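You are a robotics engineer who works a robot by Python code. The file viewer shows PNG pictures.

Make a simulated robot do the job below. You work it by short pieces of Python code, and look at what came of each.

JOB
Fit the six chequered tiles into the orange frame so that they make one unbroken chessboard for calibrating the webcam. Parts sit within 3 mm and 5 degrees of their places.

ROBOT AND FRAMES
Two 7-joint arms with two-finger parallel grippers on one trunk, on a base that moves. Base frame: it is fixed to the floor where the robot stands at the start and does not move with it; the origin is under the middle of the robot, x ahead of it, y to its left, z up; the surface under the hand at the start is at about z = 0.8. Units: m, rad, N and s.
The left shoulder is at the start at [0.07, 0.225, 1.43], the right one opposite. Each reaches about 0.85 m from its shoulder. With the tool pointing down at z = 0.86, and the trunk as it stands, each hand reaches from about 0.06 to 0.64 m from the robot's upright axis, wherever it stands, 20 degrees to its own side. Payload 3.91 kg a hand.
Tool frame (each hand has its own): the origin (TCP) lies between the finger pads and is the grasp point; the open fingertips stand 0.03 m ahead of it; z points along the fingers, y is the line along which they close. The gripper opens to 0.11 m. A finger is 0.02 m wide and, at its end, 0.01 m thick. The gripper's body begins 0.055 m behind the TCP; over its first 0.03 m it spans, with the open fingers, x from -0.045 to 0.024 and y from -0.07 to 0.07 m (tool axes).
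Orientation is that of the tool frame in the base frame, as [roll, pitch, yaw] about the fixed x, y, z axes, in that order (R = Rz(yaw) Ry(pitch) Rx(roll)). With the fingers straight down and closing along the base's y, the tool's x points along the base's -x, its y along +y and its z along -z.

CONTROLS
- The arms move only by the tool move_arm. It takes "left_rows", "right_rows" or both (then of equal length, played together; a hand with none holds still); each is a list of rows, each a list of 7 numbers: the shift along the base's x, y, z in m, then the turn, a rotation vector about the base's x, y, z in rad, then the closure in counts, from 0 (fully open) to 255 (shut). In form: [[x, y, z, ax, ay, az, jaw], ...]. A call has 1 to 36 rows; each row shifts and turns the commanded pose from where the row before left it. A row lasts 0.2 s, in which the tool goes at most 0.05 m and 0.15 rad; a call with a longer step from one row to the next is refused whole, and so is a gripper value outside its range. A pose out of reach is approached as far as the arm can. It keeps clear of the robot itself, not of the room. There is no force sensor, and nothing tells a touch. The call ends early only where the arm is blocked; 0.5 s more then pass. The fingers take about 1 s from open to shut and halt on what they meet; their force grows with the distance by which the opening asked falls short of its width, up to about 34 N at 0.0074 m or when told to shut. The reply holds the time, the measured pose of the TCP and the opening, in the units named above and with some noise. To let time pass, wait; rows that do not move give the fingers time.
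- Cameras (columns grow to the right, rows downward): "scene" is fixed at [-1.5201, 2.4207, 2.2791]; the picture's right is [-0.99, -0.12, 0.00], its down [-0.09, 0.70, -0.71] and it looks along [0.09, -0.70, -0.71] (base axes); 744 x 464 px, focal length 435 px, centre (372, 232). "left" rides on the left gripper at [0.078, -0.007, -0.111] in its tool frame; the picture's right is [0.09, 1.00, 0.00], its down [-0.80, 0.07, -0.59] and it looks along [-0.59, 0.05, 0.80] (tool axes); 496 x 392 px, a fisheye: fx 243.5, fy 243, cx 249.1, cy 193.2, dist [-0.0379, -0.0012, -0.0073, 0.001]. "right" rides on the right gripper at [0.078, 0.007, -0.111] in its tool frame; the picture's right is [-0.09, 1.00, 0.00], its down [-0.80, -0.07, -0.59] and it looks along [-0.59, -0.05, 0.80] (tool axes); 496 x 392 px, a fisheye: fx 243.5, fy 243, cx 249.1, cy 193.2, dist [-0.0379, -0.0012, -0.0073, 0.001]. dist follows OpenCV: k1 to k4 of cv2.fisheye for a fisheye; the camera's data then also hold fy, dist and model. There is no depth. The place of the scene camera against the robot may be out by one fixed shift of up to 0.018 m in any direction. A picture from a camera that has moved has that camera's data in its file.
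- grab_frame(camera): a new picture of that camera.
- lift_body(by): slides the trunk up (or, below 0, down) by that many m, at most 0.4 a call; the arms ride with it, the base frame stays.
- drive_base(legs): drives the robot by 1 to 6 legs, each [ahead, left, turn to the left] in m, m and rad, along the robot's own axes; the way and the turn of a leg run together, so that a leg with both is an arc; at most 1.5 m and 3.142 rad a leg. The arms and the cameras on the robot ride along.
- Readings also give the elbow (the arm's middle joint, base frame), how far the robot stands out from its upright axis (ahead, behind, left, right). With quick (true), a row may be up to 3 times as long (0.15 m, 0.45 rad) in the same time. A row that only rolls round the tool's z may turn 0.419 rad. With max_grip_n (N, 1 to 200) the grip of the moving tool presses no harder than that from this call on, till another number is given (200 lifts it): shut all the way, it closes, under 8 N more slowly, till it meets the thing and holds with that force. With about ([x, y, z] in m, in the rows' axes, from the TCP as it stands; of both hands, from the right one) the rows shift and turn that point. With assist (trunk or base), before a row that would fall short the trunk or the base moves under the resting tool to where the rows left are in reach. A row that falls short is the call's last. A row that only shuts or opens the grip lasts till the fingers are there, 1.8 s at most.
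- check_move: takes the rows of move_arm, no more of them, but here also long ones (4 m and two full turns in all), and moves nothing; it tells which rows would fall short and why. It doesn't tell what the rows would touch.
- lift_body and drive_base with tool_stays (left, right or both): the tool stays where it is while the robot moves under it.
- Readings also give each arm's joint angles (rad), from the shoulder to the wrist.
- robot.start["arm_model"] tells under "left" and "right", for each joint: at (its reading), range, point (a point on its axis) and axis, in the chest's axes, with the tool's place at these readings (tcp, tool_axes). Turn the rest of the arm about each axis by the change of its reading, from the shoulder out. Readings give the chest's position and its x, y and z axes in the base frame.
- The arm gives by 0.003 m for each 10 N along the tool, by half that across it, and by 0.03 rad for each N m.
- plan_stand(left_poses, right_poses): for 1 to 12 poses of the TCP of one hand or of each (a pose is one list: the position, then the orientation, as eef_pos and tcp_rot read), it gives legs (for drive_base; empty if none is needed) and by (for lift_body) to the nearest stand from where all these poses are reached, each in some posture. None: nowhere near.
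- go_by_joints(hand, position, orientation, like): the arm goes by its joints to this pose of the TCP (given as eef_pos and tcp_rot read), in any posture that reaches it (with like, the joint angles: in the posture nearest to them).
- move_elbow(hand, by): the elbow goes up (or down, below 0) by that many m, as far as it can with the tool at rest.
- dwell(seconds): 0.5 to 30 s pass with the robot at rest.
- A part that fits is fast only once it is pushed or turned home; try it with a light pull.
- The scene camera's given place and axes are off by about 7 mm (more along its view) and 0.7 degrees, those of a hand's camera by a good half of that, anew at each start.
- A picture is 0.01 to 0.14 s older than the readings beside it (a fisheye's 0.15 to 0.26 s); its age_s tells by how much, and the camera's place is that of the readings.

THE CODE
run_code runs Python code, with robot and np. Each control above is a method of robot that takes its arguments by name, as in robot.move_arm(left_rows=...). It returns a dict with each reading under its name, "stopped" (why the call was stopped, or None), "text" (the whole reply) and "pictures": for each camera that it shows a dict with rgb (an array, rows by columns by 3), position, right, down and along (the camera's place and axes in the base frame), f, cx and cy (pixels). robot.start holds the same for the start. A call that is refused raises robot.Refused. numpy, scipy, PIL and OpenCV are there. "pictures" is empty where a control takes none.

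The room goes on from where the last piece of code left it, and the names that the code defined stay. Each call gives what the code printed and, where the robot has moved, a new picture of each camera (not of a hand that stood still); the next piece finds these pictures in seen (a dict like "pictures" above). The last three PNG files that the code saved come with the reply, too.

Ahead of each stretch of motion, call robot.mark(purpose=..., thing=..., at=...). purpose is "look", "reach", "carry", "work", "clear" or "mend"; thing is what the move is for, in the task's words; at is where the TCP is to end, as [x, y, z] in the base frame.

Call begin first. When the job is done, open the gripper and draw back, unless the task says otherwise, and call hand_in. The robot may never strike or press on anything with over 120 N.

Request:
begin()

```text
The code runs in /workdir/runs/start0.
time: 0.0
left_eef_pos: [0.505, 0.29, 1.0459]
left_tcp_rot: [-3.14, 0.0, -3.141]
left_opening: 0.1099
left_joint angles: [1.152, 0.864, -1.335, 1.447, -1.447, -0.255, 2.105]
left_elbow: [0.262, 0.4417, 1.3477]
right_eef_pos: [0.2802, -0.1254, 1.0687]
right_tcp_rot: [-3.14, -0.002, 3.142]
right_opening: 0.1099
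right_joint angles: [-0.468, 0.058, -0.304, 2.386, -0.248, -1.929, 0.531]
right_elbow: [-0.0492, -0.2365, 1.1537]
trunk travel left (down, up): [-0.925, 0.015]
robot x, y, heading: [0.0006, 0.002, -0.003]
stands out: [0.571, 0.265, 0.514, 0.298]
chest position: [0.0034, 0.0009, 1.4297]
chest axes: [[1.0, 0.0, -0.0028], [0.0, 1.0, -0.0011], [0.0028, 0.0011, 1.0]]
at 0 s; pictures: scene, right, left
```

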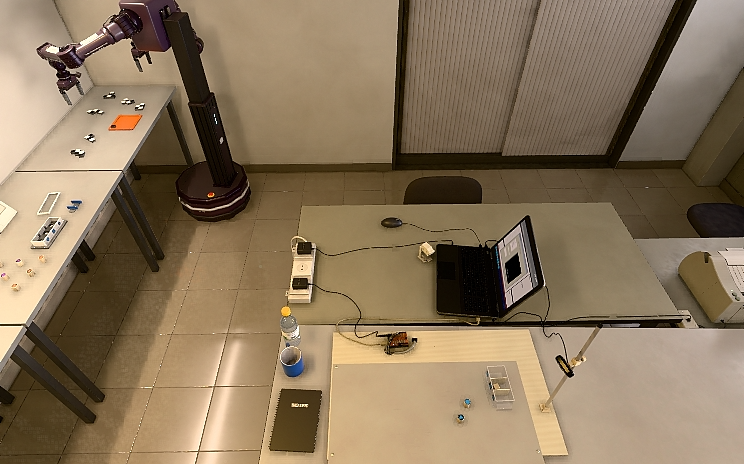

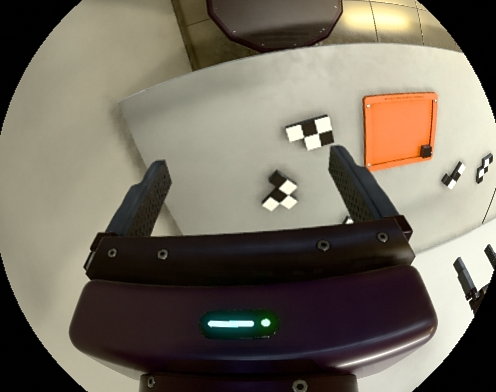

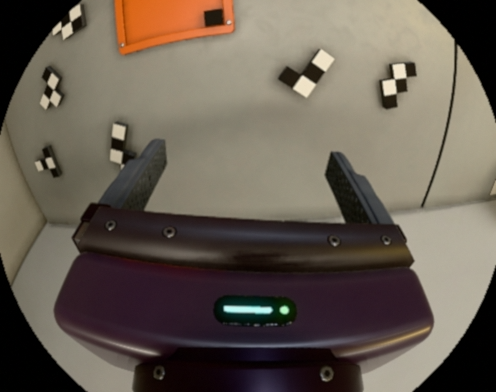

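```python
import cv2, pickle
from PIL import Image
print(robot.start.keys())
P=robot.start['pictures']
for k,v in P.items():
    print(k,{a:b for a,b in v.items() if a!='rgb'})
print(robot.start['arm_model'])
def save(a,n): Image.fromarray(a).save(n)
save(cv2.resize(P['scene']['rgb'][60:200,40:200],None,fx=6,fy=6,interpolation=cv2.INTER_CUBIC),'s.png')
save(cv2.resize(P['right']['rgb'],None,fx=3,fy=3,interpolation=cv2.INTER_CUBIC),'r.png')
save(cv2.resize(P['left']['rgb'],None,fx=3,fy=3,interpolation=cv2.INTER_CUBIC),'l.png')
```

```text
dict_keys(['stopped', 'text', 'time', 'left_eef_pos', 'left_tcp_rot', 'left_opening', 'left_joint angles', 'left_elbow', 'right_eef_pos', 'right_tcp_rot', 'right_opening', 'right_joint angles', 'right_elbow', 'trunk travel left (down, up)', 'robot x, y, heading', 'stands out', 'chest position', 'chest axes', 'pictures', 'arm_model'])
scene {'position': array([-1.5201,  2.4207,  2.2791]), 'right': array([-0.9925, -0.1226,  0.    ]), 'down': array([-0.0868,  0.7026, -0.7063]), 'along': array([ 0.0866, -0.701 , -0.7079]), 'f': 435.3, 'cx': 372.0, 'cy': 232.0, 'age_s': 0.121}
right {'position': array([ 0.2017, -0.1185,  1.1805]), 'right': array([ 8.88e-02,  9.96e-01, -1.00e-04]), 'down': array([ 0.8014, -0.0714,  0.5938]), 'along': array([ 0.5914, -0.0528, -0.8046]), 'f': 243.5, 'cx': 249.1, 'cy': 193.2, 'fy': 243.0, 'dist': array([-0.0379, -0.0012, -0.0073,  0.001 ]), 'model': 'fisheye', 'age_s': 0.233}
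left {'position': array([0.427 , 0.2836, 1.1556]), 'right': array([-8.660e-02,  9.962e-01,  8.000e-04]), 'down': array([0.8031, 0.0693, 0.5918]), 'along': array([ 0.5895,  0.0519, -0.8061]), 'f': 243.5, 'cx': 249.1, 'cy': 193.2, 'fy': 243.0, 'dist': array([-0.0379, -0.0012, -0.0073,  0.001 ]), 'model': 'fisheye', 'age_s': 0.201}
{'left': {'at': [1.15209, 0.86429, -1.335, 1.44723, -1.44618, -0.25429, 2.10557], 'range': [[-1.15192, 2.96706], [-0.40143, 2.56563], [-2.56563, 2.56563], [0.03491, 2.51327], [-1.46608, 1.46608], [-2.00713, 2.00713], [-3.00197, 3.00197]], 'point': [[0.0659, 0.1535, 0.0005], [0.0659, 0.2235, 0.0006], [0.1194, 0.292, -0.0229], [0.2595, 0.4392, -0.0795], [0.5083, 0.304, -0.1179], [0.499, 0.2879, -0.1906], [0.4992, 0.2879, -0.2456]], 'axis': [[0.0, -1.0, -0.0011], [0.404, -0.001, 0.9148], [-0.5938, -0.7609, 0.2614], [-0.2302, -0.1507, -0.9614], [-0.4943, -0.8329, 0.2489], [-0.8604, 0.5097, -0.0031], [-0.0041, -0.0009, 1.0]], 'slides': [False, False, False, False, False, False, False], 'tcp': [0.4997, 0.288, -0.3806], 'tool_axes': [[-1.0, 0.0, -0.0041], [0.0, 1.0, 0.0009], [0.0041, 0.0009, -1.0]]}, 'right': {'at': [-0.46845, 0.05812, -0.30404, 2.38534, -0.24819, -1.92929, 0.53023], 'range': [[-1.15192, 2.96706], [-0.40143, 2.56563], [-2.56563, 2.56563], [0.03491, 2.51327], [-1.46608, 1.46608], [-2.00713, 2.00713], [-3.00197, 3.00197]], 'point': [[0.0659, -0.1565, 0.0002], [0.0659, -0.2265, 0.0001], [0.0256, -0.2316, -0.0801], [-0.0516, -0.2376, -0.2764], [0.2126, -0.1637, -0.1969], [0.2731, -0.1282, -0.1702], [0.2733, -0.1281, -0.2252]], 'axis': [[0.0, -1.0, -0.0011], [-0.8935, -0.0005, 0.449], [-0.4483, -0.0571, -0.8921], [0.2923, -0.9524, -0.0859], [0.3069, 0.1786, -0.9348], [0.5058, -0.8626, 0.0013], [0.0046, 0.0012, -1.0]], 'slides': [False, False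, False, False, False, False, False], 'tcp': [0.274, -0.128, -0.3602], 'tool_axes': [[-1.0, -0.0001, -0.0046], [-0.0001, 1.0, 0.0012], [0.0046, 0.0012, -1.0]]}}
at 0 s; pictures: s.png, r.png, l.png
```

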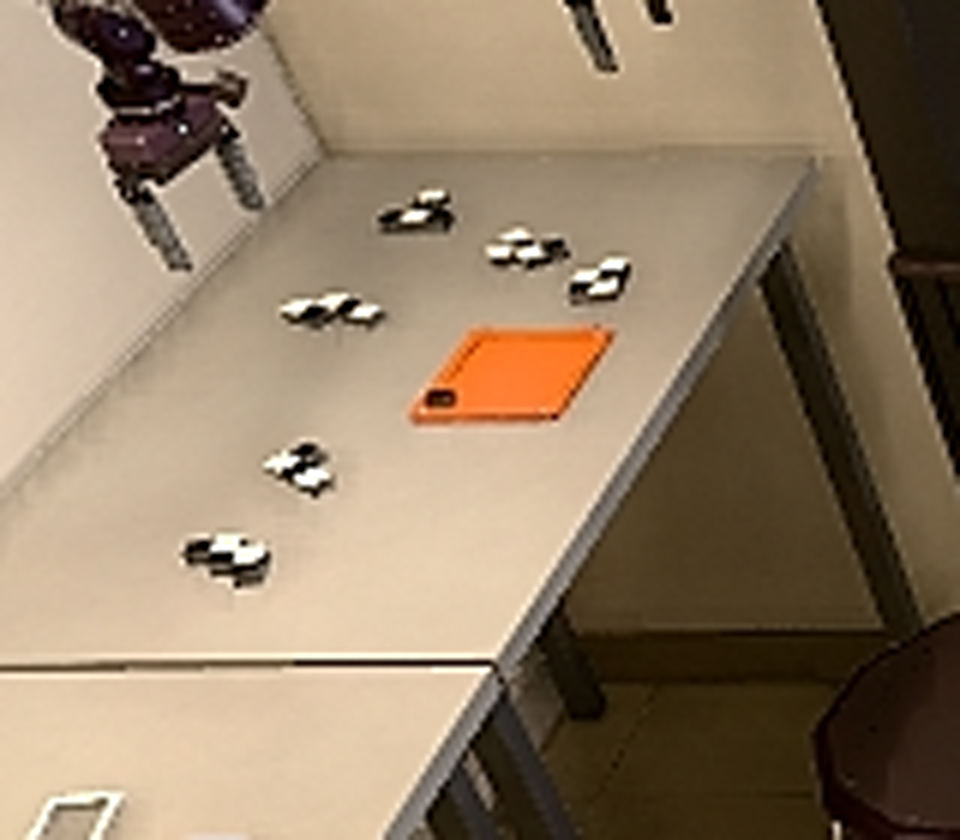

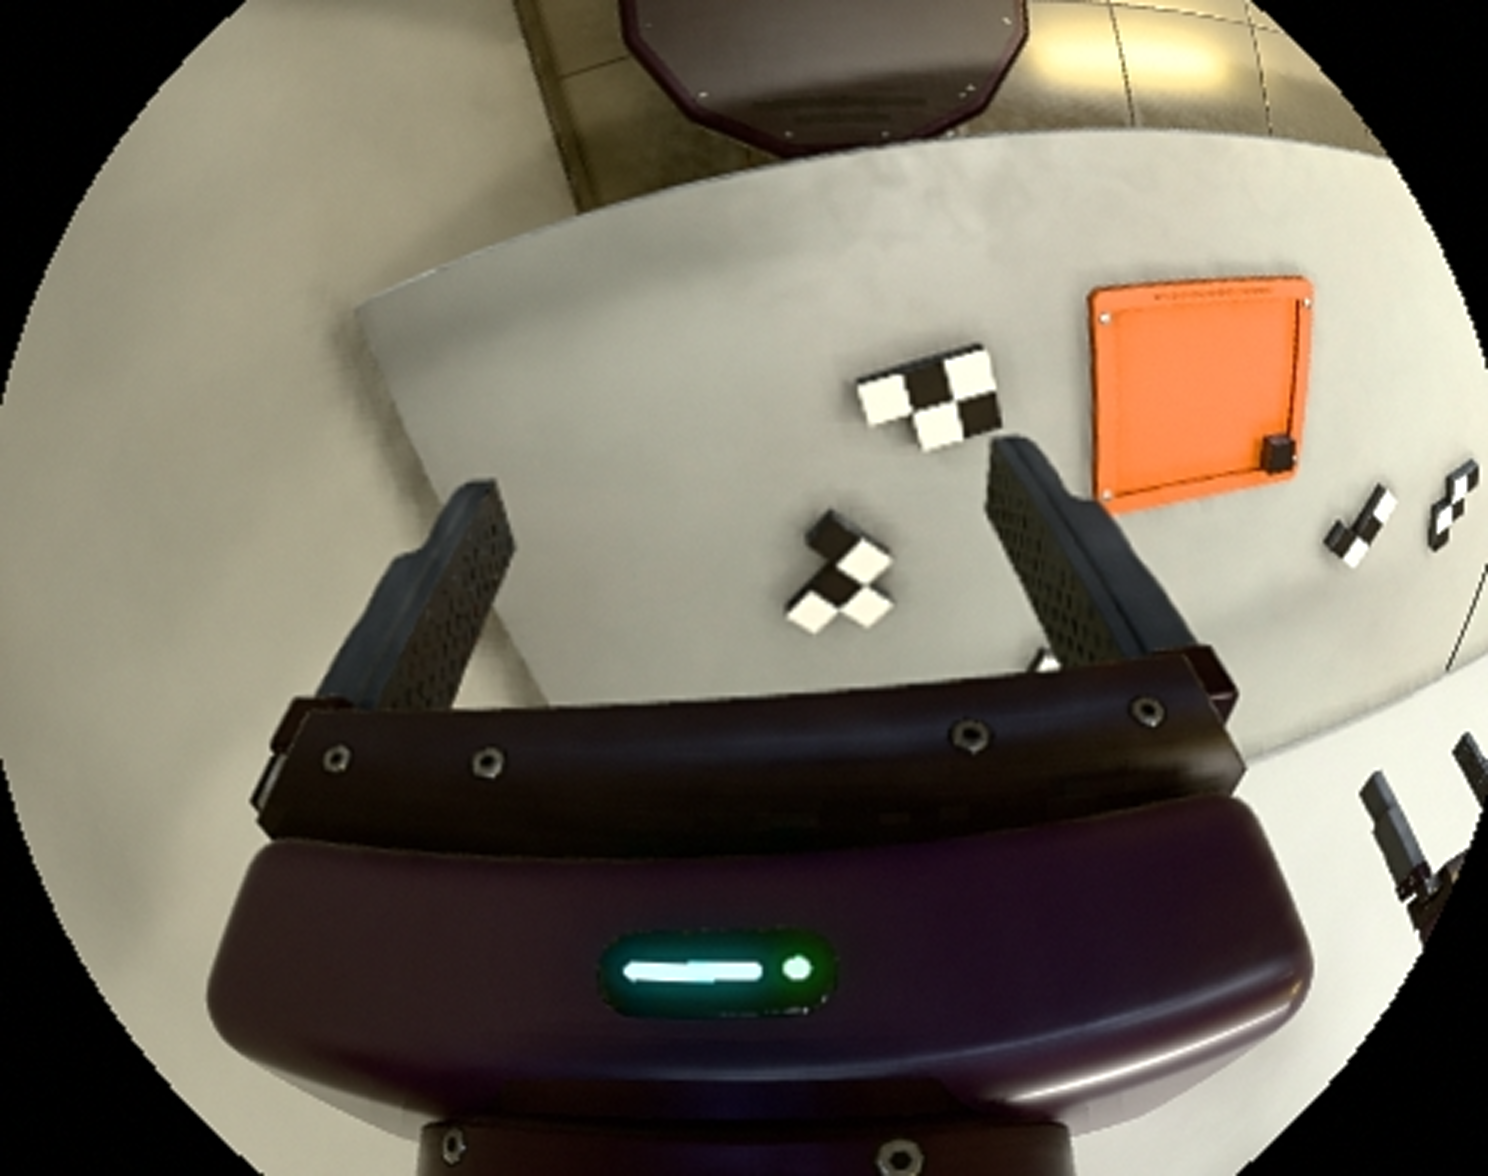

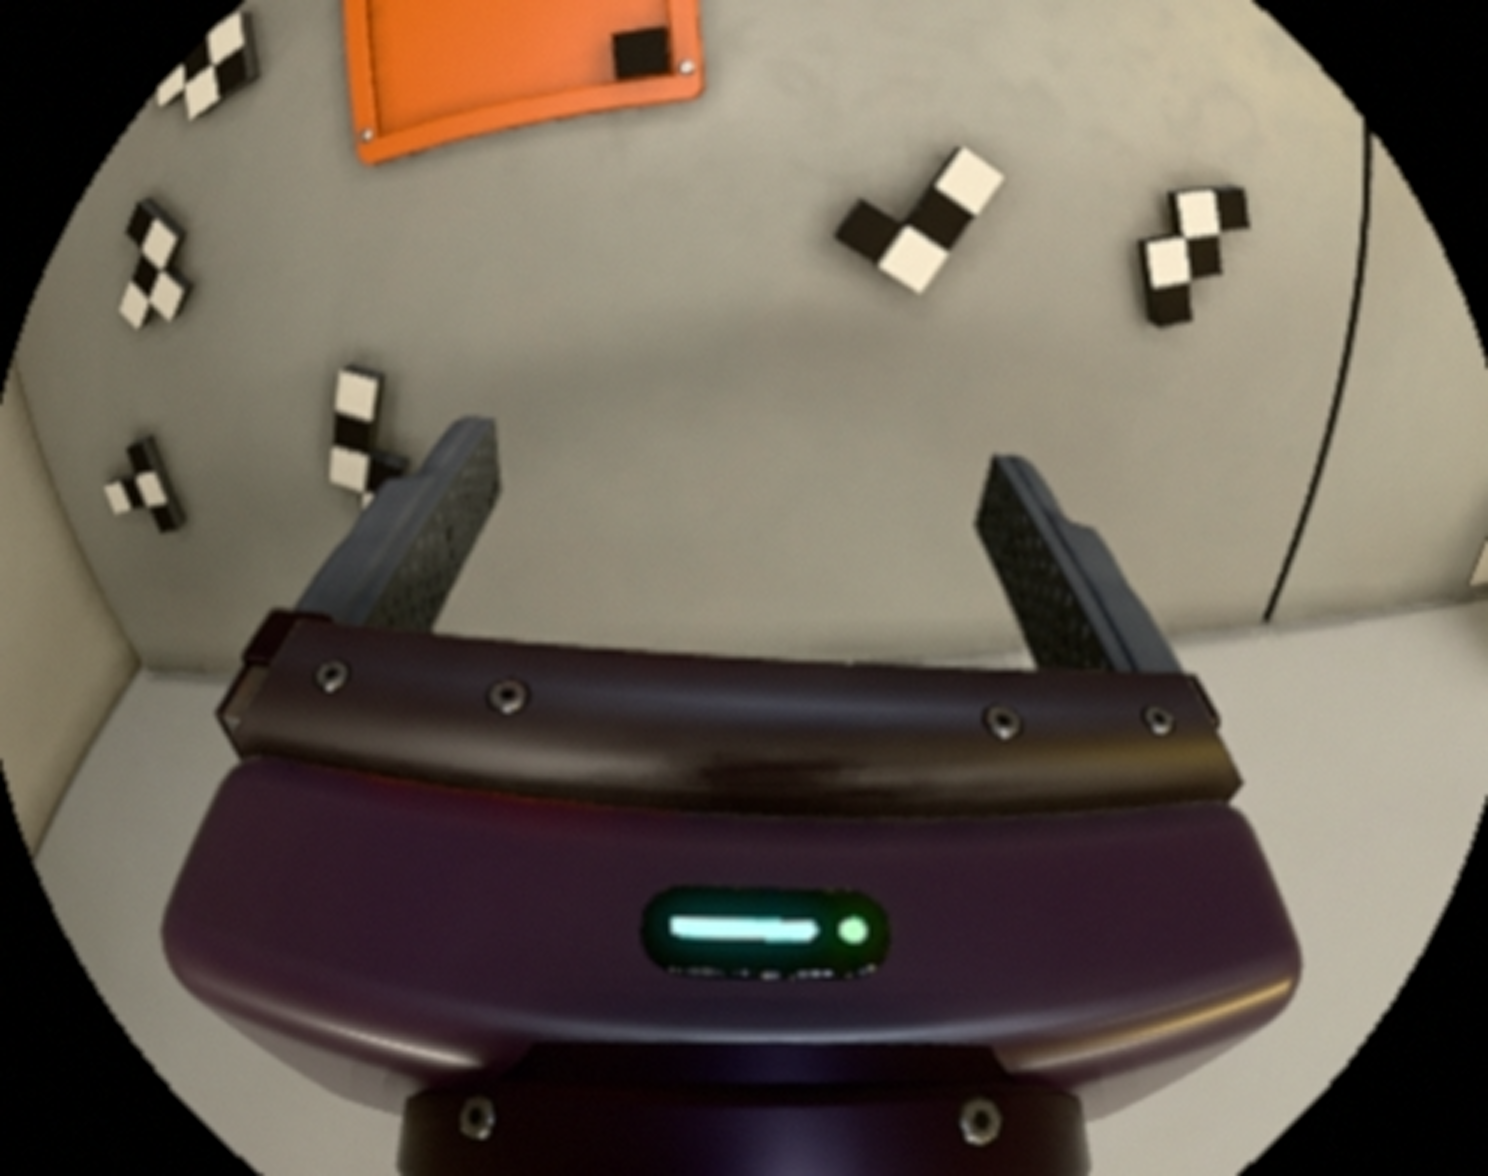

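```python
from scipy.spatial.transform import Rotation as Rot
def camR(c):
    R=np.array([c['right'],c['down'],c['along']],float).T
    u,s,vt=np.linalg.svd(R); return u@vt
def proj(c,X):
    X=np.asarray(X,float); q=(X-c['position'])@camR(c)
    if c.get('model')=='fisheye':
        r=np.hypot(q[...,0],q[...,1])+1e-12; th=np.arctan2(r,q[...,2]); k=c['dist']
        td=th*(1+k[0]*th**2+k[1]*th**4+k[2]*th**6+k[3]*th**8)
        return np.stack([c['f']*td*q[...,0]/r+c['cx'],c['fy']*td*q[...,1]/r+c['cy']],-1)
    return np.stack([c['f']*q[...,0]/q[...,2]+c['cx'],c['f']*q[...,1]/q[...,2]+c['cy']],-1)
def ray(c,uv):
    uv=np.asarray(uv,float)
    a=(uv[...,0]-c['cx'])/c['f']; b=(uv[...,1]-c['cy'])/c.get('fy',c['f'])
    if c.get('model')=='fisheye':
        td=np.hypot(a,b)+1e-12; th=td.copy(); k=c['dist']
        for _ in range(20): th=td/(1+k[0]*th**2+k[1]*th**4+k[2]*th**6+k[3]*th**8)
        q=np.stack([np.sin(th)*a/td,np.sin(th)*b/td,np.cos(th)],-1)
    else:
        q=np.stack([a,b,np.ones_like(a)],-1); q/=np.linalg.norm(q,axis=-1,keepdims=True)
    return q@camR(c).T
def onz(c,uv,z):
    d=ray(c,uv); t=(z-c['position'][2])/d[...,2]
    return c['position']+d*t[...,None]
def ortho(c,x0,x1,y0,y1,z,res=0.0005,grid=0.05):
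    # picture: up = +x, left = +y
    xs=np.arange(x1,x0,-res); ys=np.arange(y1,y0,-res)
    X,Y=np.meshgrid(xs,ys,indexing='ij')
    uv=proj(c,np.stack([X,Y,np.full_like(X,z)],-1)).astype(np.float32)
    im=cv2.remap(np.asarray(c['rgb']).astype(np.uint8),uv[...,0],uv[...,1],cv2.INTER_CUBIC)
    if grid:
        for x in np.arange(np.ceil(x0/grid)*grid,x1,grid):
            r=int(round((x1-x)/res)); cv2.line(im,(0,r),(12,r),(255,0,0),1); cv2.putText(im,'%.2f'%x,(14,r+4),0,0.4,(255,0,0),1)
        for y in np.arange(np.ceil(y0/grid)*grid,y1,grid):
            q=int(round((y1-y)/res)); cv2.line(im,(q,0),(q,12),(255,0,0),1); cv2.putText(im,'%.2f'%y,(q-14,24),0,0.4,(255,0,0),1)
    return im
g=robot.grab_frame(camera='right'); print(g.keys()); print(g['text'])
def avg(cam,n=6):
    cs=[robot.grab_frame(camera=cam)['pictures'][cam] for _ in range(n)]
    c=dict(cs[-1]); c['rgb']=np.mean([x['rgb'].astype(float) for x in cs],0).round().astype(np.uint8)
    for k in ['position','right','down','along']: c[k]=np.mean([x[k] for x in cs],0)
    print(cam,'pos std',np.std([x['position'] for x in cs],0), np.std([x['along'] for x in cs],0))
    return c
R0=avg('right'); L0=avg('left'); S0=avg('scene')
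save(ortho(R0,0.1,0.8,-0.35,0.65,0.81,0.0007),'r.png')
save(ortho(L0,0.1,0.8,-0.35,0.65,0.81,0.0007),'l.png')
save(ortho(S0,0.1,0.8,-0.35,0.65,0.81,0.0007),'s.png')
```

```text
dict_keys(['stopped', 'text', 'taken', 'pictures'])
taken
right pos std [0.00000000e+00 1.38777878e-17 0.00000000e+00] [0.00000000e+00 6.93889390e-18 1.11022302e-16]
left pos std [0. 0. 0.] [0.00000000e+00 0.00000000e+00 1.11022302e-16]
scene pos std [0. 0. 0.] [0. 0. 0.]
at 0 s; pictures: r.png, l.png, s.png
```

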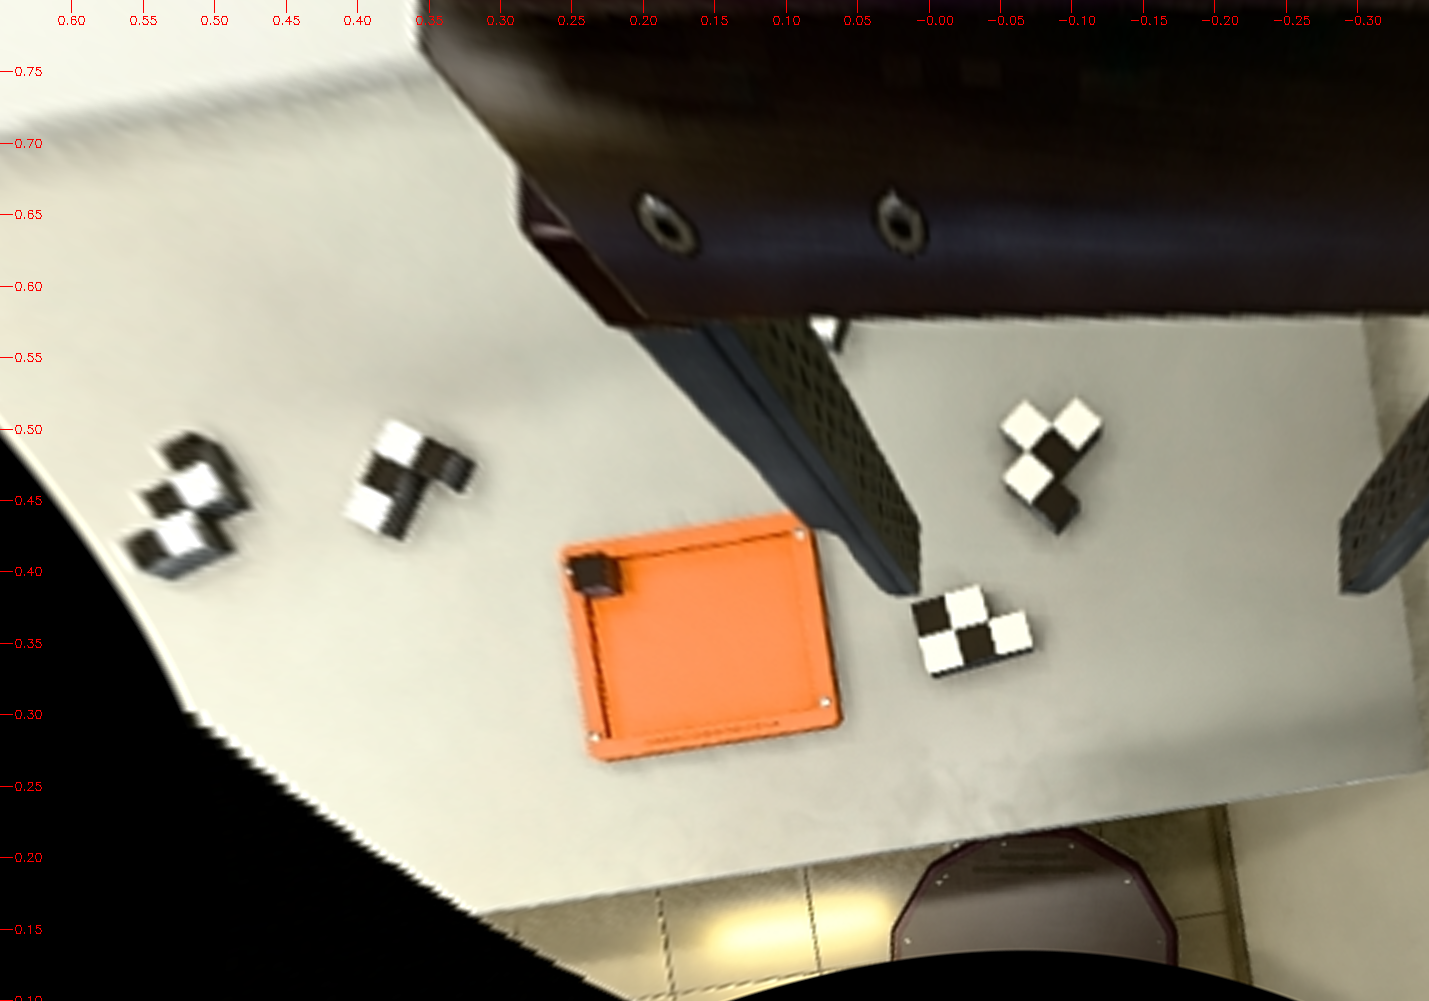

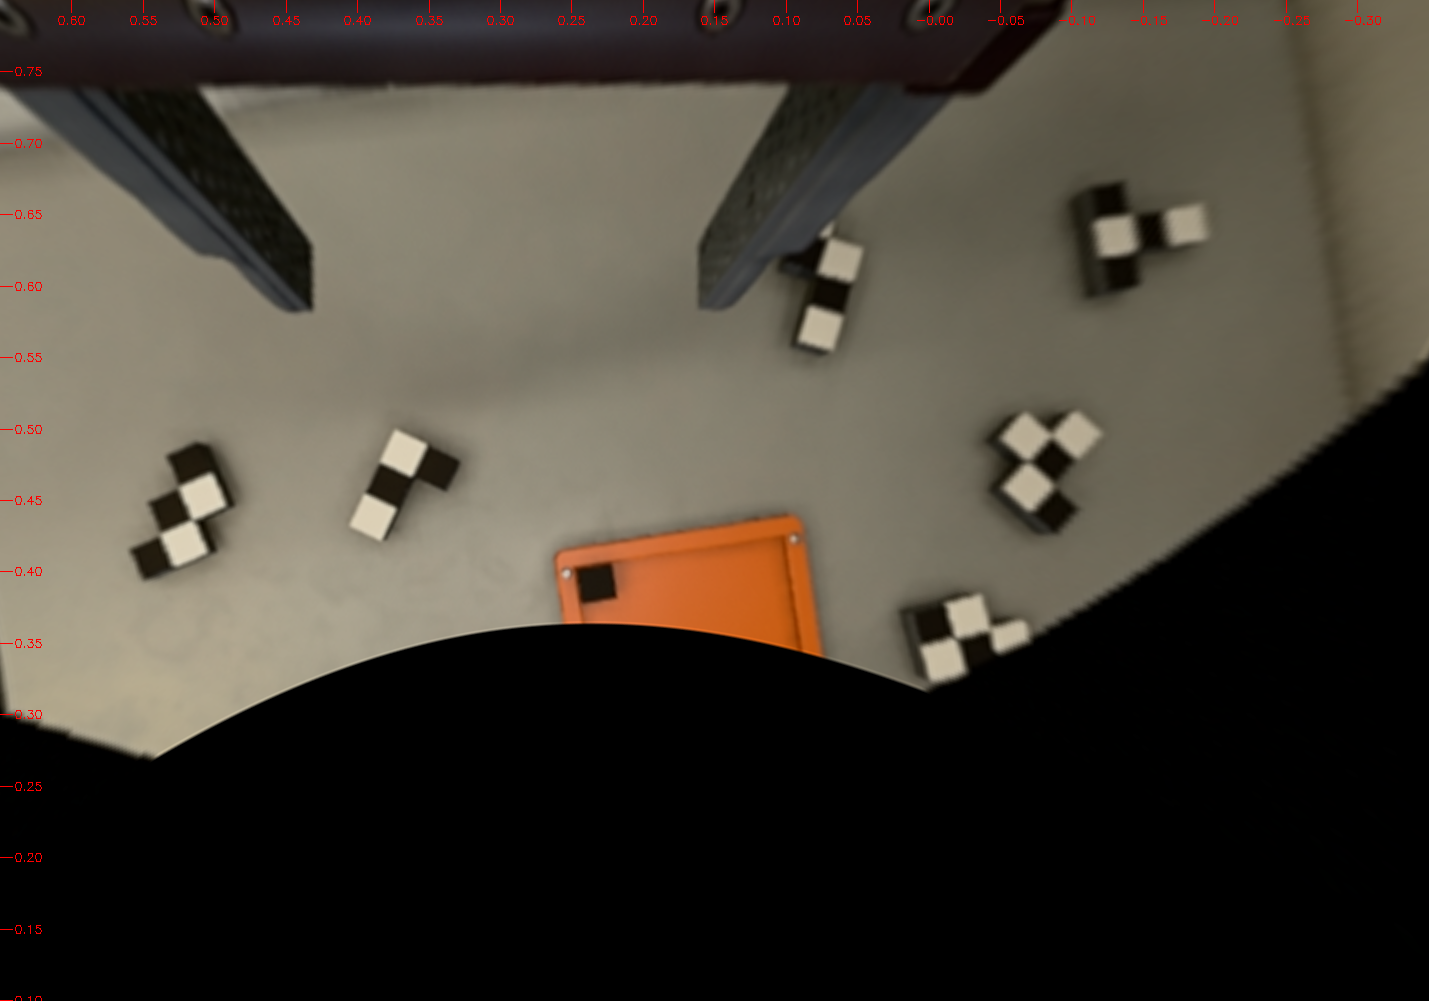

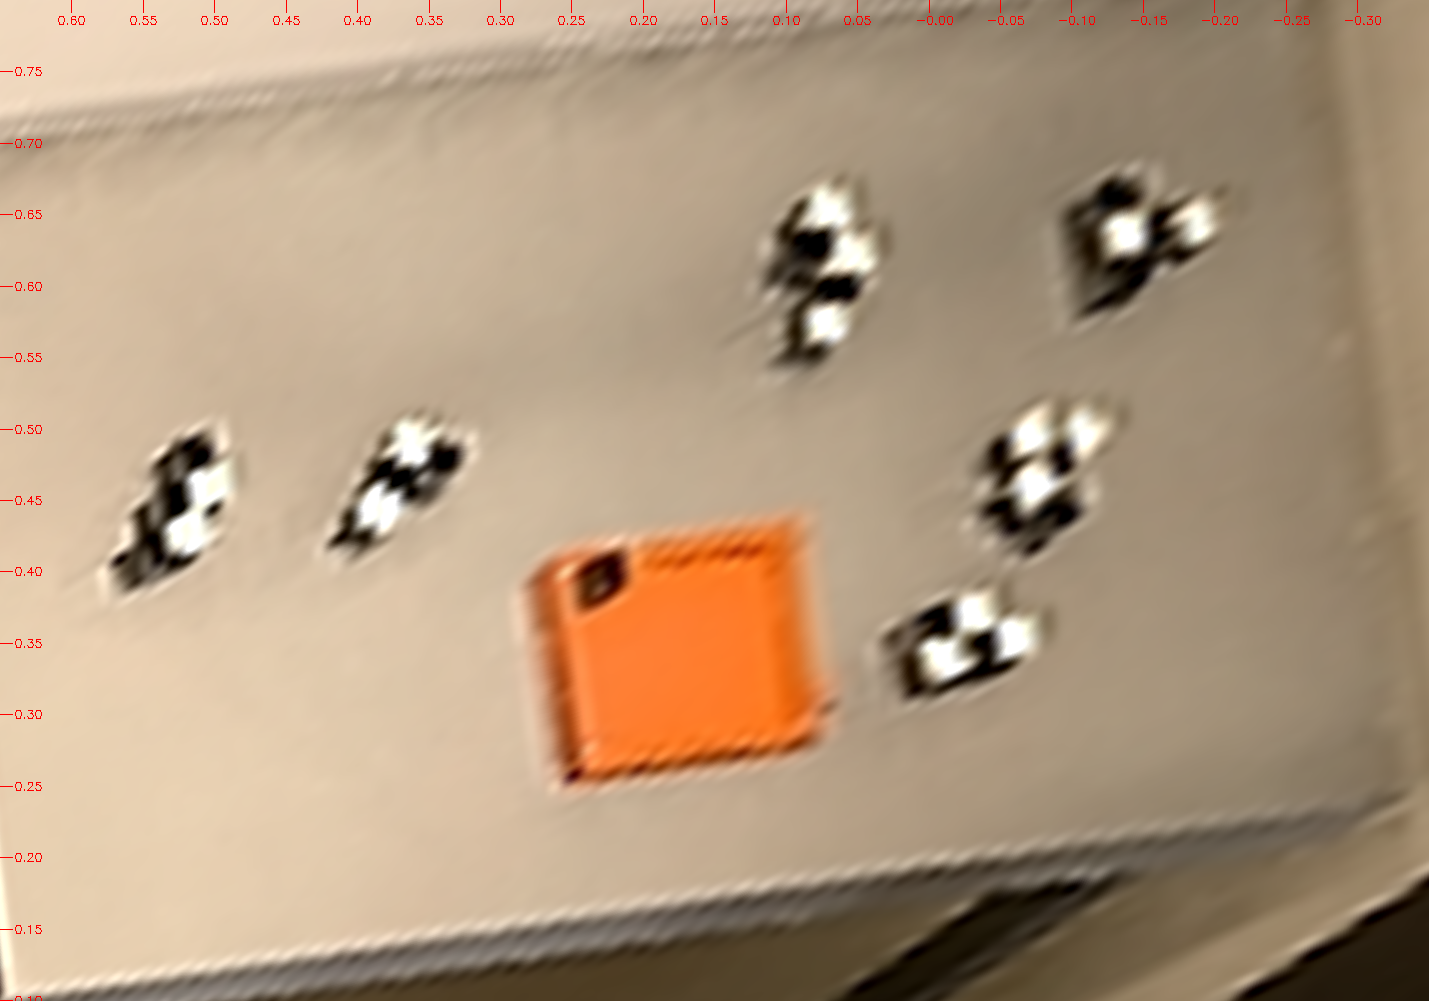

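```python
# local cells (u right, v up as seen from above), 1=black
SH={'W':{(0,0):1,(1,0):0,(1,1):1,(2,1):0,(2,2):1},
'L':{(0,0):0,(0,1):1,(0,2):0,(1,2):1},
'N':{(0,0):0,(0,1):1,(0,2):0,(-1,2):1,(-1,3):0},
'T':{(0,1):1,(0,0):0,(0,-1):1,(1,0):1,(2,0):0},
'F':{(0,0):1,(1,0):0,(0,1):0,(-1,0):0,(-1,-1):1},
'P':{(0,0):0,(1,0):1,(2,0):0,(0,1):1,(1,1):0}}
def rk(c,k):
    for _ in range(k%4): c=(-c[1],c[0])
    return c
def solve(col=True):
    free={(i,j) for i in range(6) for j in range(5)}-{(0,4)}
    sols=[]
    def rec(free,left,cur):
        if not left: sols.append(dict(cur)); return
        t=min(free)
        for n in left:
            for k in range(4):
                cs={rk(c,k):b for c,b in SH[n].items()}
                m=min(cs); o=(t[0]-m[0],t[1]-m[1])
                cc={(c[0]+o[0],c[1]+o[1]):b for c,b in cs.items()}
                if all(c in free and (not col or b==((c[0]+c[1])%2==0)) for c,b in cc.items()):
                    cur[n]=(k,o,cc); rec(free-set(cc),[x for x in left if x!=n],cur); del cur[n]
    rec(free,list(SH),{})
    return sols
sols=solve(); print(len(sols),len(solve(False)))
for s in sols:
    G={c:(n if b else n.lower()) for n,(k,o,cc) in s.items() for c,b in cc.items()}
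    for j in range(4,-1,-1): print(' '.join(G.get((i,j),'#') for i in range(6)))
    print({n:v[:2] for n,v in s.items()})
def crop(c,u0,v0,u1,v1,k,interp=cv2.INTER_CUBIC): return cv2.resize(c['rgb'][v0:v1,u0:u1],None,fx=k,fy=k,interpolation=interp)
save(crop(R0,350,80,496,200,9),'r.png')
save(crop(R0,250,100,350,220,9),'r2.png')
save(crop(L0,0,0,250,190,6),'l.png')
```

```text
1 1
# f W p P p
f F w W p P
T f F w W l
t T t N n L
T n N n L l
{'T': (0, (0, 1)), 'F': (1, (1, 3)), 'N': (3, (1, 0)), 'W': (3, (2, 4)), 'P': (2, (5, 4)), 'L': (2, (5, 2))}
at 0 s; pictures: r.png, r2.png, l.png
```

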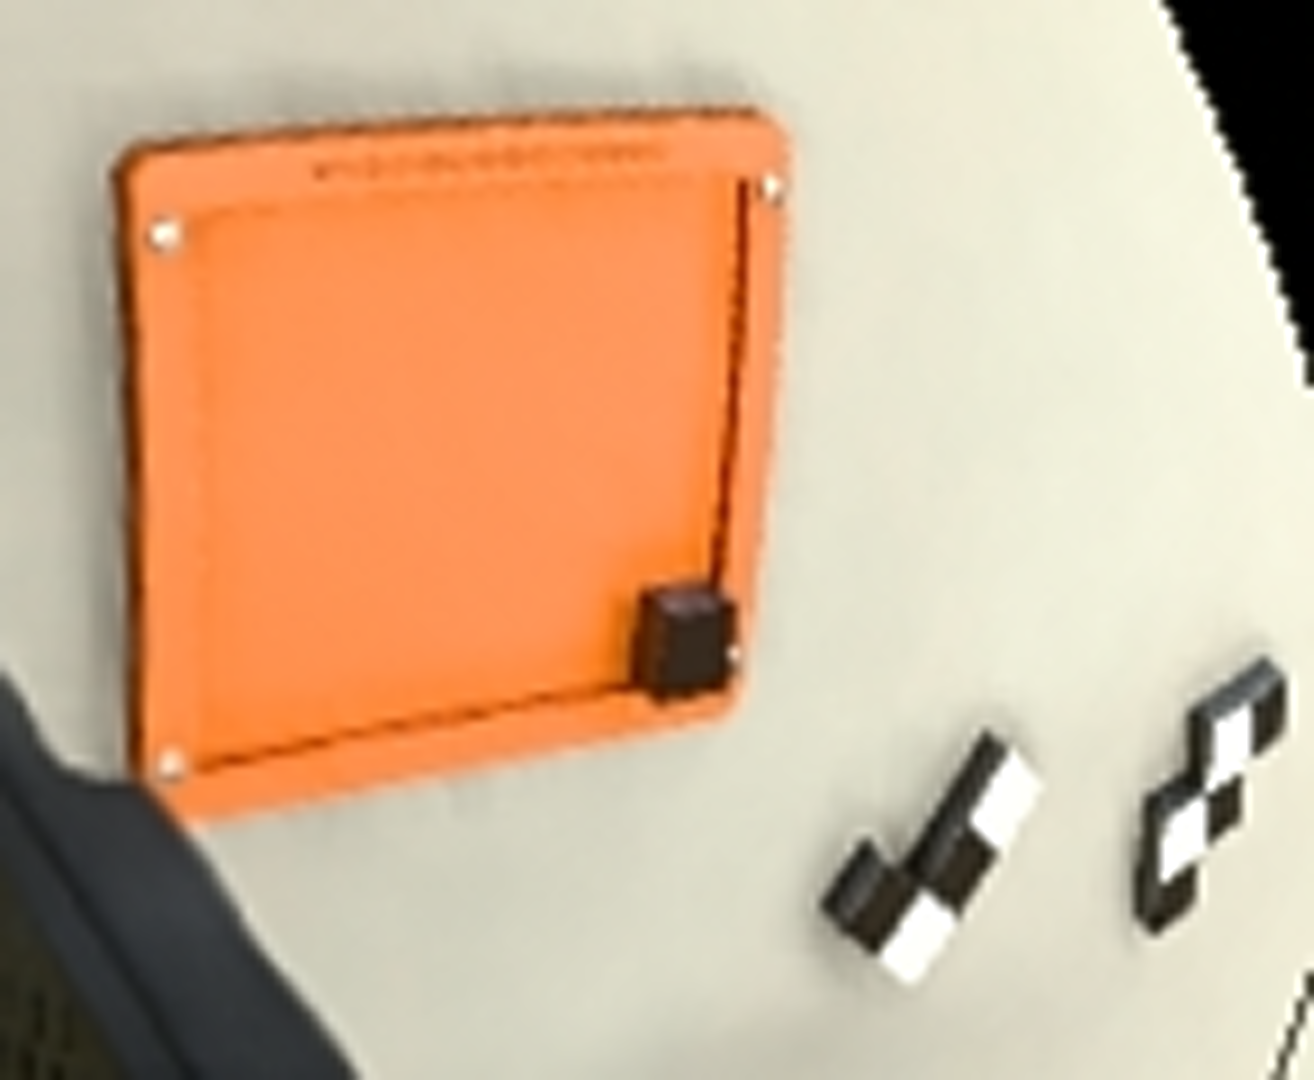

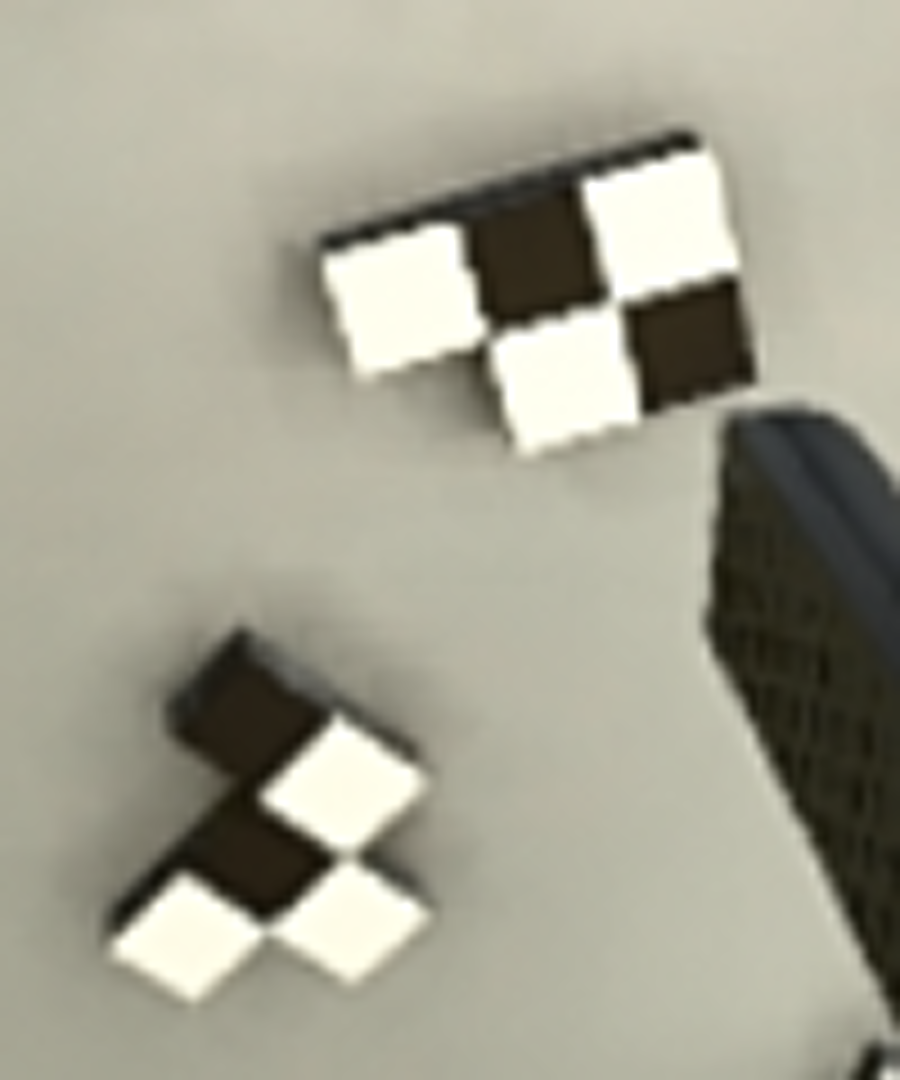

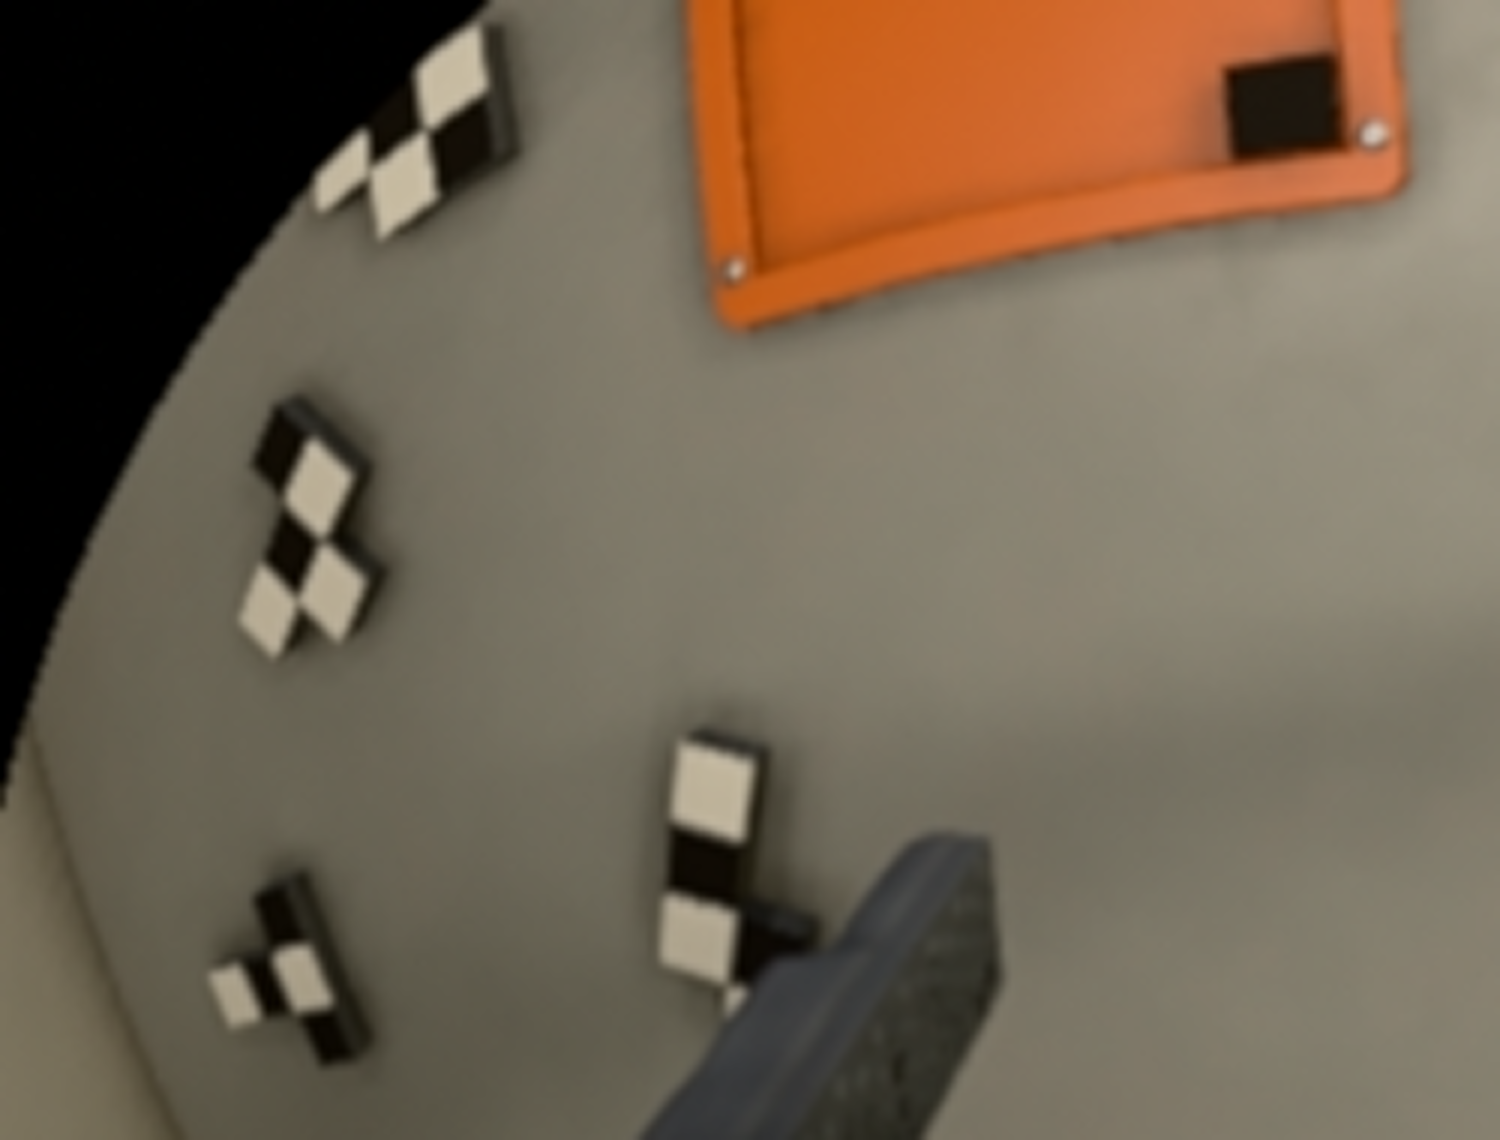

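```python
print('wall foot',onz(R0,np.array([[513/3,0],[577/3,210/3],[545/3,0],[603/3,205/3]]),0.0))
print('table corner',onz(R0,np.array([[357/3,312/3]]),0.8))
r=robot.check_move(right_rows=[[0.355,-0.015,-0.2,0,0,0.15,0],[0,0,-0.04,0,0,0,0]])
print(r.keys()); print(r['text'])
def pose(x,y,z,psi): return [x,y,z,np.pi,0,(np.pi+np.radians(psi)+np.pi)%(2*np.pi)-np.pi]
r=robot.plan_stand(left_poses=[pose(.44,.52,.835,23),pose(.46,.37,.835,-26),pose(.36,.16,.835,-82),pose(.32,.1,.835,-172)],right_poses=[pose(.635,-.15,.835,8),pose(.62,.06,.835,164),pose(.47,-.08,.835,45),pose(.35,-.02,.835,14),pose(.32,.2,.835,8),pose(.37,.21,.835,98),pose(.39,.12,.835,188)])
print(r)
save(crop(S0,0,0,300,260,4),'s.png')
```

```text
wall foot [[-0.08679694 -0.46054889  0.        ]
 [ 0.31109401 -0.4021451   0.        ]
 [-0.07161744 -0.40872806  0.        ]
 [ 0.30994073 -0.35870122  0.        ]]
table corner [[ 0.26696136 -0.35356393  0.8       ]]
dict_keys(['stopped', 'text', 'right hand would fall short', 'pictures'])
right hand would fall short: row 1, 2 (row 1: the arm would meet the robot's body; short by 0.408 m and 0.157 rad; the last pose is in reach with the trunk moved by -0.2 m; with assist the robot looks for a place from which the rows are in reach)
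{'stopped': None, 'text': 'legs: [[0.15, 0.15, 0.0]]\nby: -0.1', 'legs': [[0.15, 0.15, 0.0]], 'by': -0.1, 'pictures': {}}
at 0 s; pictures: scene, s.png
```

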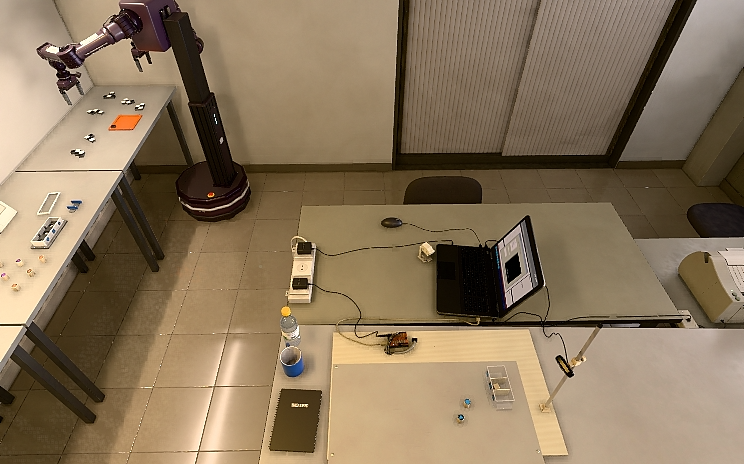

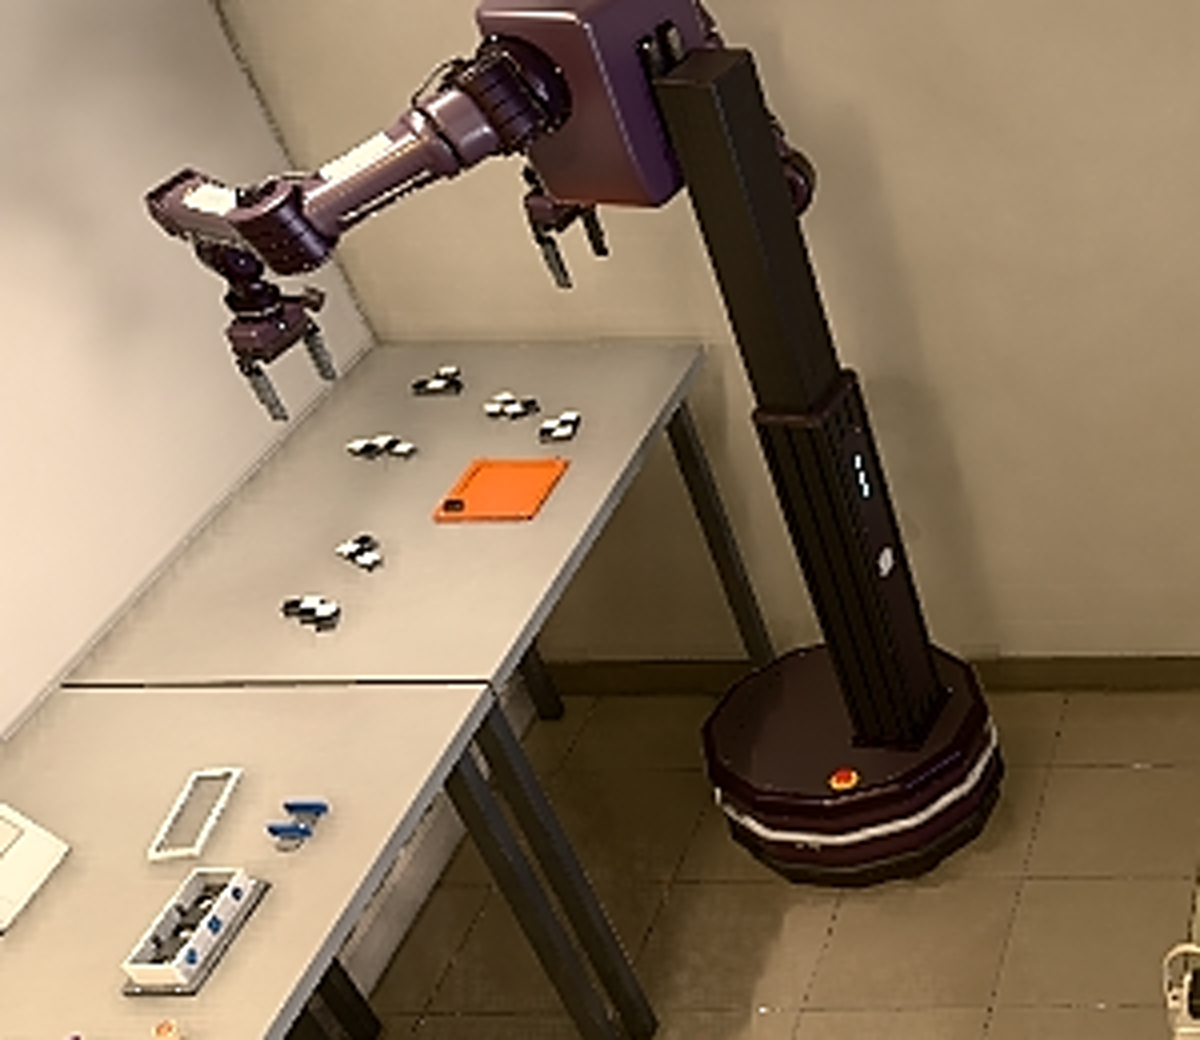

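```python
from scipy.optimize import least_squares
AM=robot.start['arm_model']
def fk(h,q):
    m=AM[h]; R=np.eye(3); t=np.zeros(3); pts=[]
    for i in range(7):
        p=np.array(m['point'][i]); a=np.array(m['axis'][i]); a=a/np.linalg.norm(a)
        pts.append(R@p+t)
        Ri=Rot.from_rotvec(a*(q[i]-m['at'][i])).as_matrix()
        t=R@(p-Ri@p)+t; R=R@Ri
    return R@np.array(m['tcp'])+t, R@np.array(m['tool_axes']).T, pts
def Rdown(psi): return Rot.from_euler('xyz',[np.pi,0,np.pi+np.radians(psi)]).as_matrix()
def iks(h,p,psi,chest,n=7):
    # scan joint 3 (swivel), joint 7 is free of limits here
    m=AM[h]; lo,hi=np.array(m['range']).T; out=[]
    for q3 in np.linspace(-1.5,0.3,n):
        def f(x):
            q=np.r_[x[:2],q3,x[2:]]; P_,R_,_=fk(h,q)
            return np.r_[P_+chest-p,0.2*Rot.from_matrix(R_@Rdown(psi).T).as_rotvec()]
        l=np.delete(lo,2).copy(); u=np.delete(hi,2).copy(); l[-1]=-9;u[-1]=9
        s=least_squares(f,[0.5,0.5,1.4,-0.7,-0.7,1.2+np.radians(psi)*(1 if h=='left' else -1)],bounds=(l,u))
        if np.linalg.norm(s.fun)<1e-3:
            q=np.r_[s.x[:2],q3,s.x[2:]]; out.append((q,fk(h,q)[2][3]+chest))
    return out
np.set_printoptions(precision=3,suppress=True,linewidth=200)
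chest=np.array([0.09,0.15,1.31])
for h,nm,p,psi in [('right','T',(.635,-.15,.835),8),('right','Thover',(.62,-.15,.92),8),('right','N',(.62,.06,.835),164),('right','F',(.47,-.08,.835),45),('right','P',(.35,-.02,.835),14),('right','Tp',(.32,.2,.835),8),('right','Fp',(.37,.21,.835),98),('right','Pp',(.39,.12,.835),188),
    ('left','W',(.44,.52,.835),23),('left','L',(.46,.37,.835),-26),('left','Wp',(.36,.16,.835),-82),('left','Lp',(.32,.1,.835),-172),('left','N',(.62,.06,.835),-16)]:
    print(h,nm)
    for q,e in iks(h,np.array(p),psi,chest,5): print('   ',q,e)
```

```text
right T
    [ 1.123  0.642 -1.5    0.986 -1.205 -0.183  1.728] [ 0.384 -0.24   1.203]
    [ 0.92   0.604 -1.05   0.927 -1.323 -0.476  1.554] [ 0.367 -0.232  1.163]
    [ 0.749  0.508 -0.6    0.887 -1.393 -0.811  1.378] [ 0.351 -0.212  1.126]
    [ 0.613  0.357 -0.15   0.892 -1.385 -1.188  1.148] [ 0.335 -0.178  1.091]
right Thover
    [ 1.264  0.792 -1.5    1.279 -1.368 -0.161  1.894] [ 0.371 -0.276  1.244]
    [ 0.36  -0.014  0.3    1.483 -0.441 -1.853  0.009] [ 0.28  -0.078  1.036]
right N
    [ 1.115  0.247 -1.5    0.959 -1.272 -0.33  -0.645] [ 0.422 -0.13   1.182]
    [ 0.912  0.212 -1.05   0.903 -1.378 -0.7   -0.845] [ 0.397 -0.122  1.137]
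    [ 0.729  0.116 -0.6    0.888 -1.403 -1.1   -1.07 ] [ 0.368 -0.1    1.098]
right F
    [ 0.94   0.925 -1.5    1.772 -1.196 -0.444  1.534] [ 0.316 -0.304  1.195]
    [ 0.604  0.87  -1.05   1.739 -1.366 -0.602  1.429] [ 0.282 -0.294  1.146]
    [-0.122 -0.156  0.3    1.809 -0.976 -1.708 -0.132] [ 0.14  -0.036  1.013]
right P
    [ 0.739  0.906 -1.5    2.082 -1.248 -0.716  2.362] [ 0.293 -0.3    1.163]
    [ 0.36   0.849 -1.05   2.057 -1.432 -0.846  2.26 ] [ 0.24  -0.29   1.116]
    [-0.603  0.113 -0.15   2.159 -0.287 -1.549  0.229] [ 0.004 -0.107  1.053]
right Tp
    [-0.209 -0.138 -0.6    1.7   -1.424 -1.803  1.855] [ 0.112 -0.024  1.017]
right Fp
    [-0.078 -0.141 -0.6    1.615 -1.203 -1.742  0.084] [ 0.15  -0.023  1.014]
right Pp
    [ 0.827  0.375 -1.5    1.747 -1.465 -0.712 -0.403] [ 0.368 -0.168  1.118]
    [-0.217  0.122 -0.6    1.9   -0.271 -1.658 -2.401] [ 0.108 -0.101  1.014]
left W
    [ 0.877  1.292 -1.5    1.784 -1.013 -0.292  2.372] [0.235 0.657 1.247]
    [ 0.505  1.262 -1.05   1.768 -1.106 -0.361  2.309] [0.217 0.654 1.222]
    [ 0.168  1.16  -0.6    1.745 -1.233 -0.468  2.225] [0.194 0.644 1.185]
    [-0.058  0.901 -0.15   1.699 -1.454 -0.689  2.092] [0.165 0.607 1.121]
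left L
    [ 0.926  0.922 -1.5    1.803 -1.198 -0.465  1.895] [0.315 0.601 1.194]
    [ 0.586  0.867 -1.05   1.771 -1.37  -0.62   1.79 ] [0.279 0.591 1.144]
    [-0.144 -0.174  0.3    1.829 -1.043 -1.711  0.261] [0.133 0.328 1.014]
left Wp
    [-0.247  0.1   -0.6    1.906 -0.621 -1.666 -0.207] [0.1   0.393 1.016]
left Lp
    [-0.213 -0.129 -0.6    1.712 -1.408 -1.796 -1.023] [0.11  0.324 1.017]
left N
    [ 0.833 -0.309 -0.6    0.486 -0.84  -1.227  1.154] [0.376 0.272 1.133]
at 0 s; pictures: none, as the robot has not moved
```

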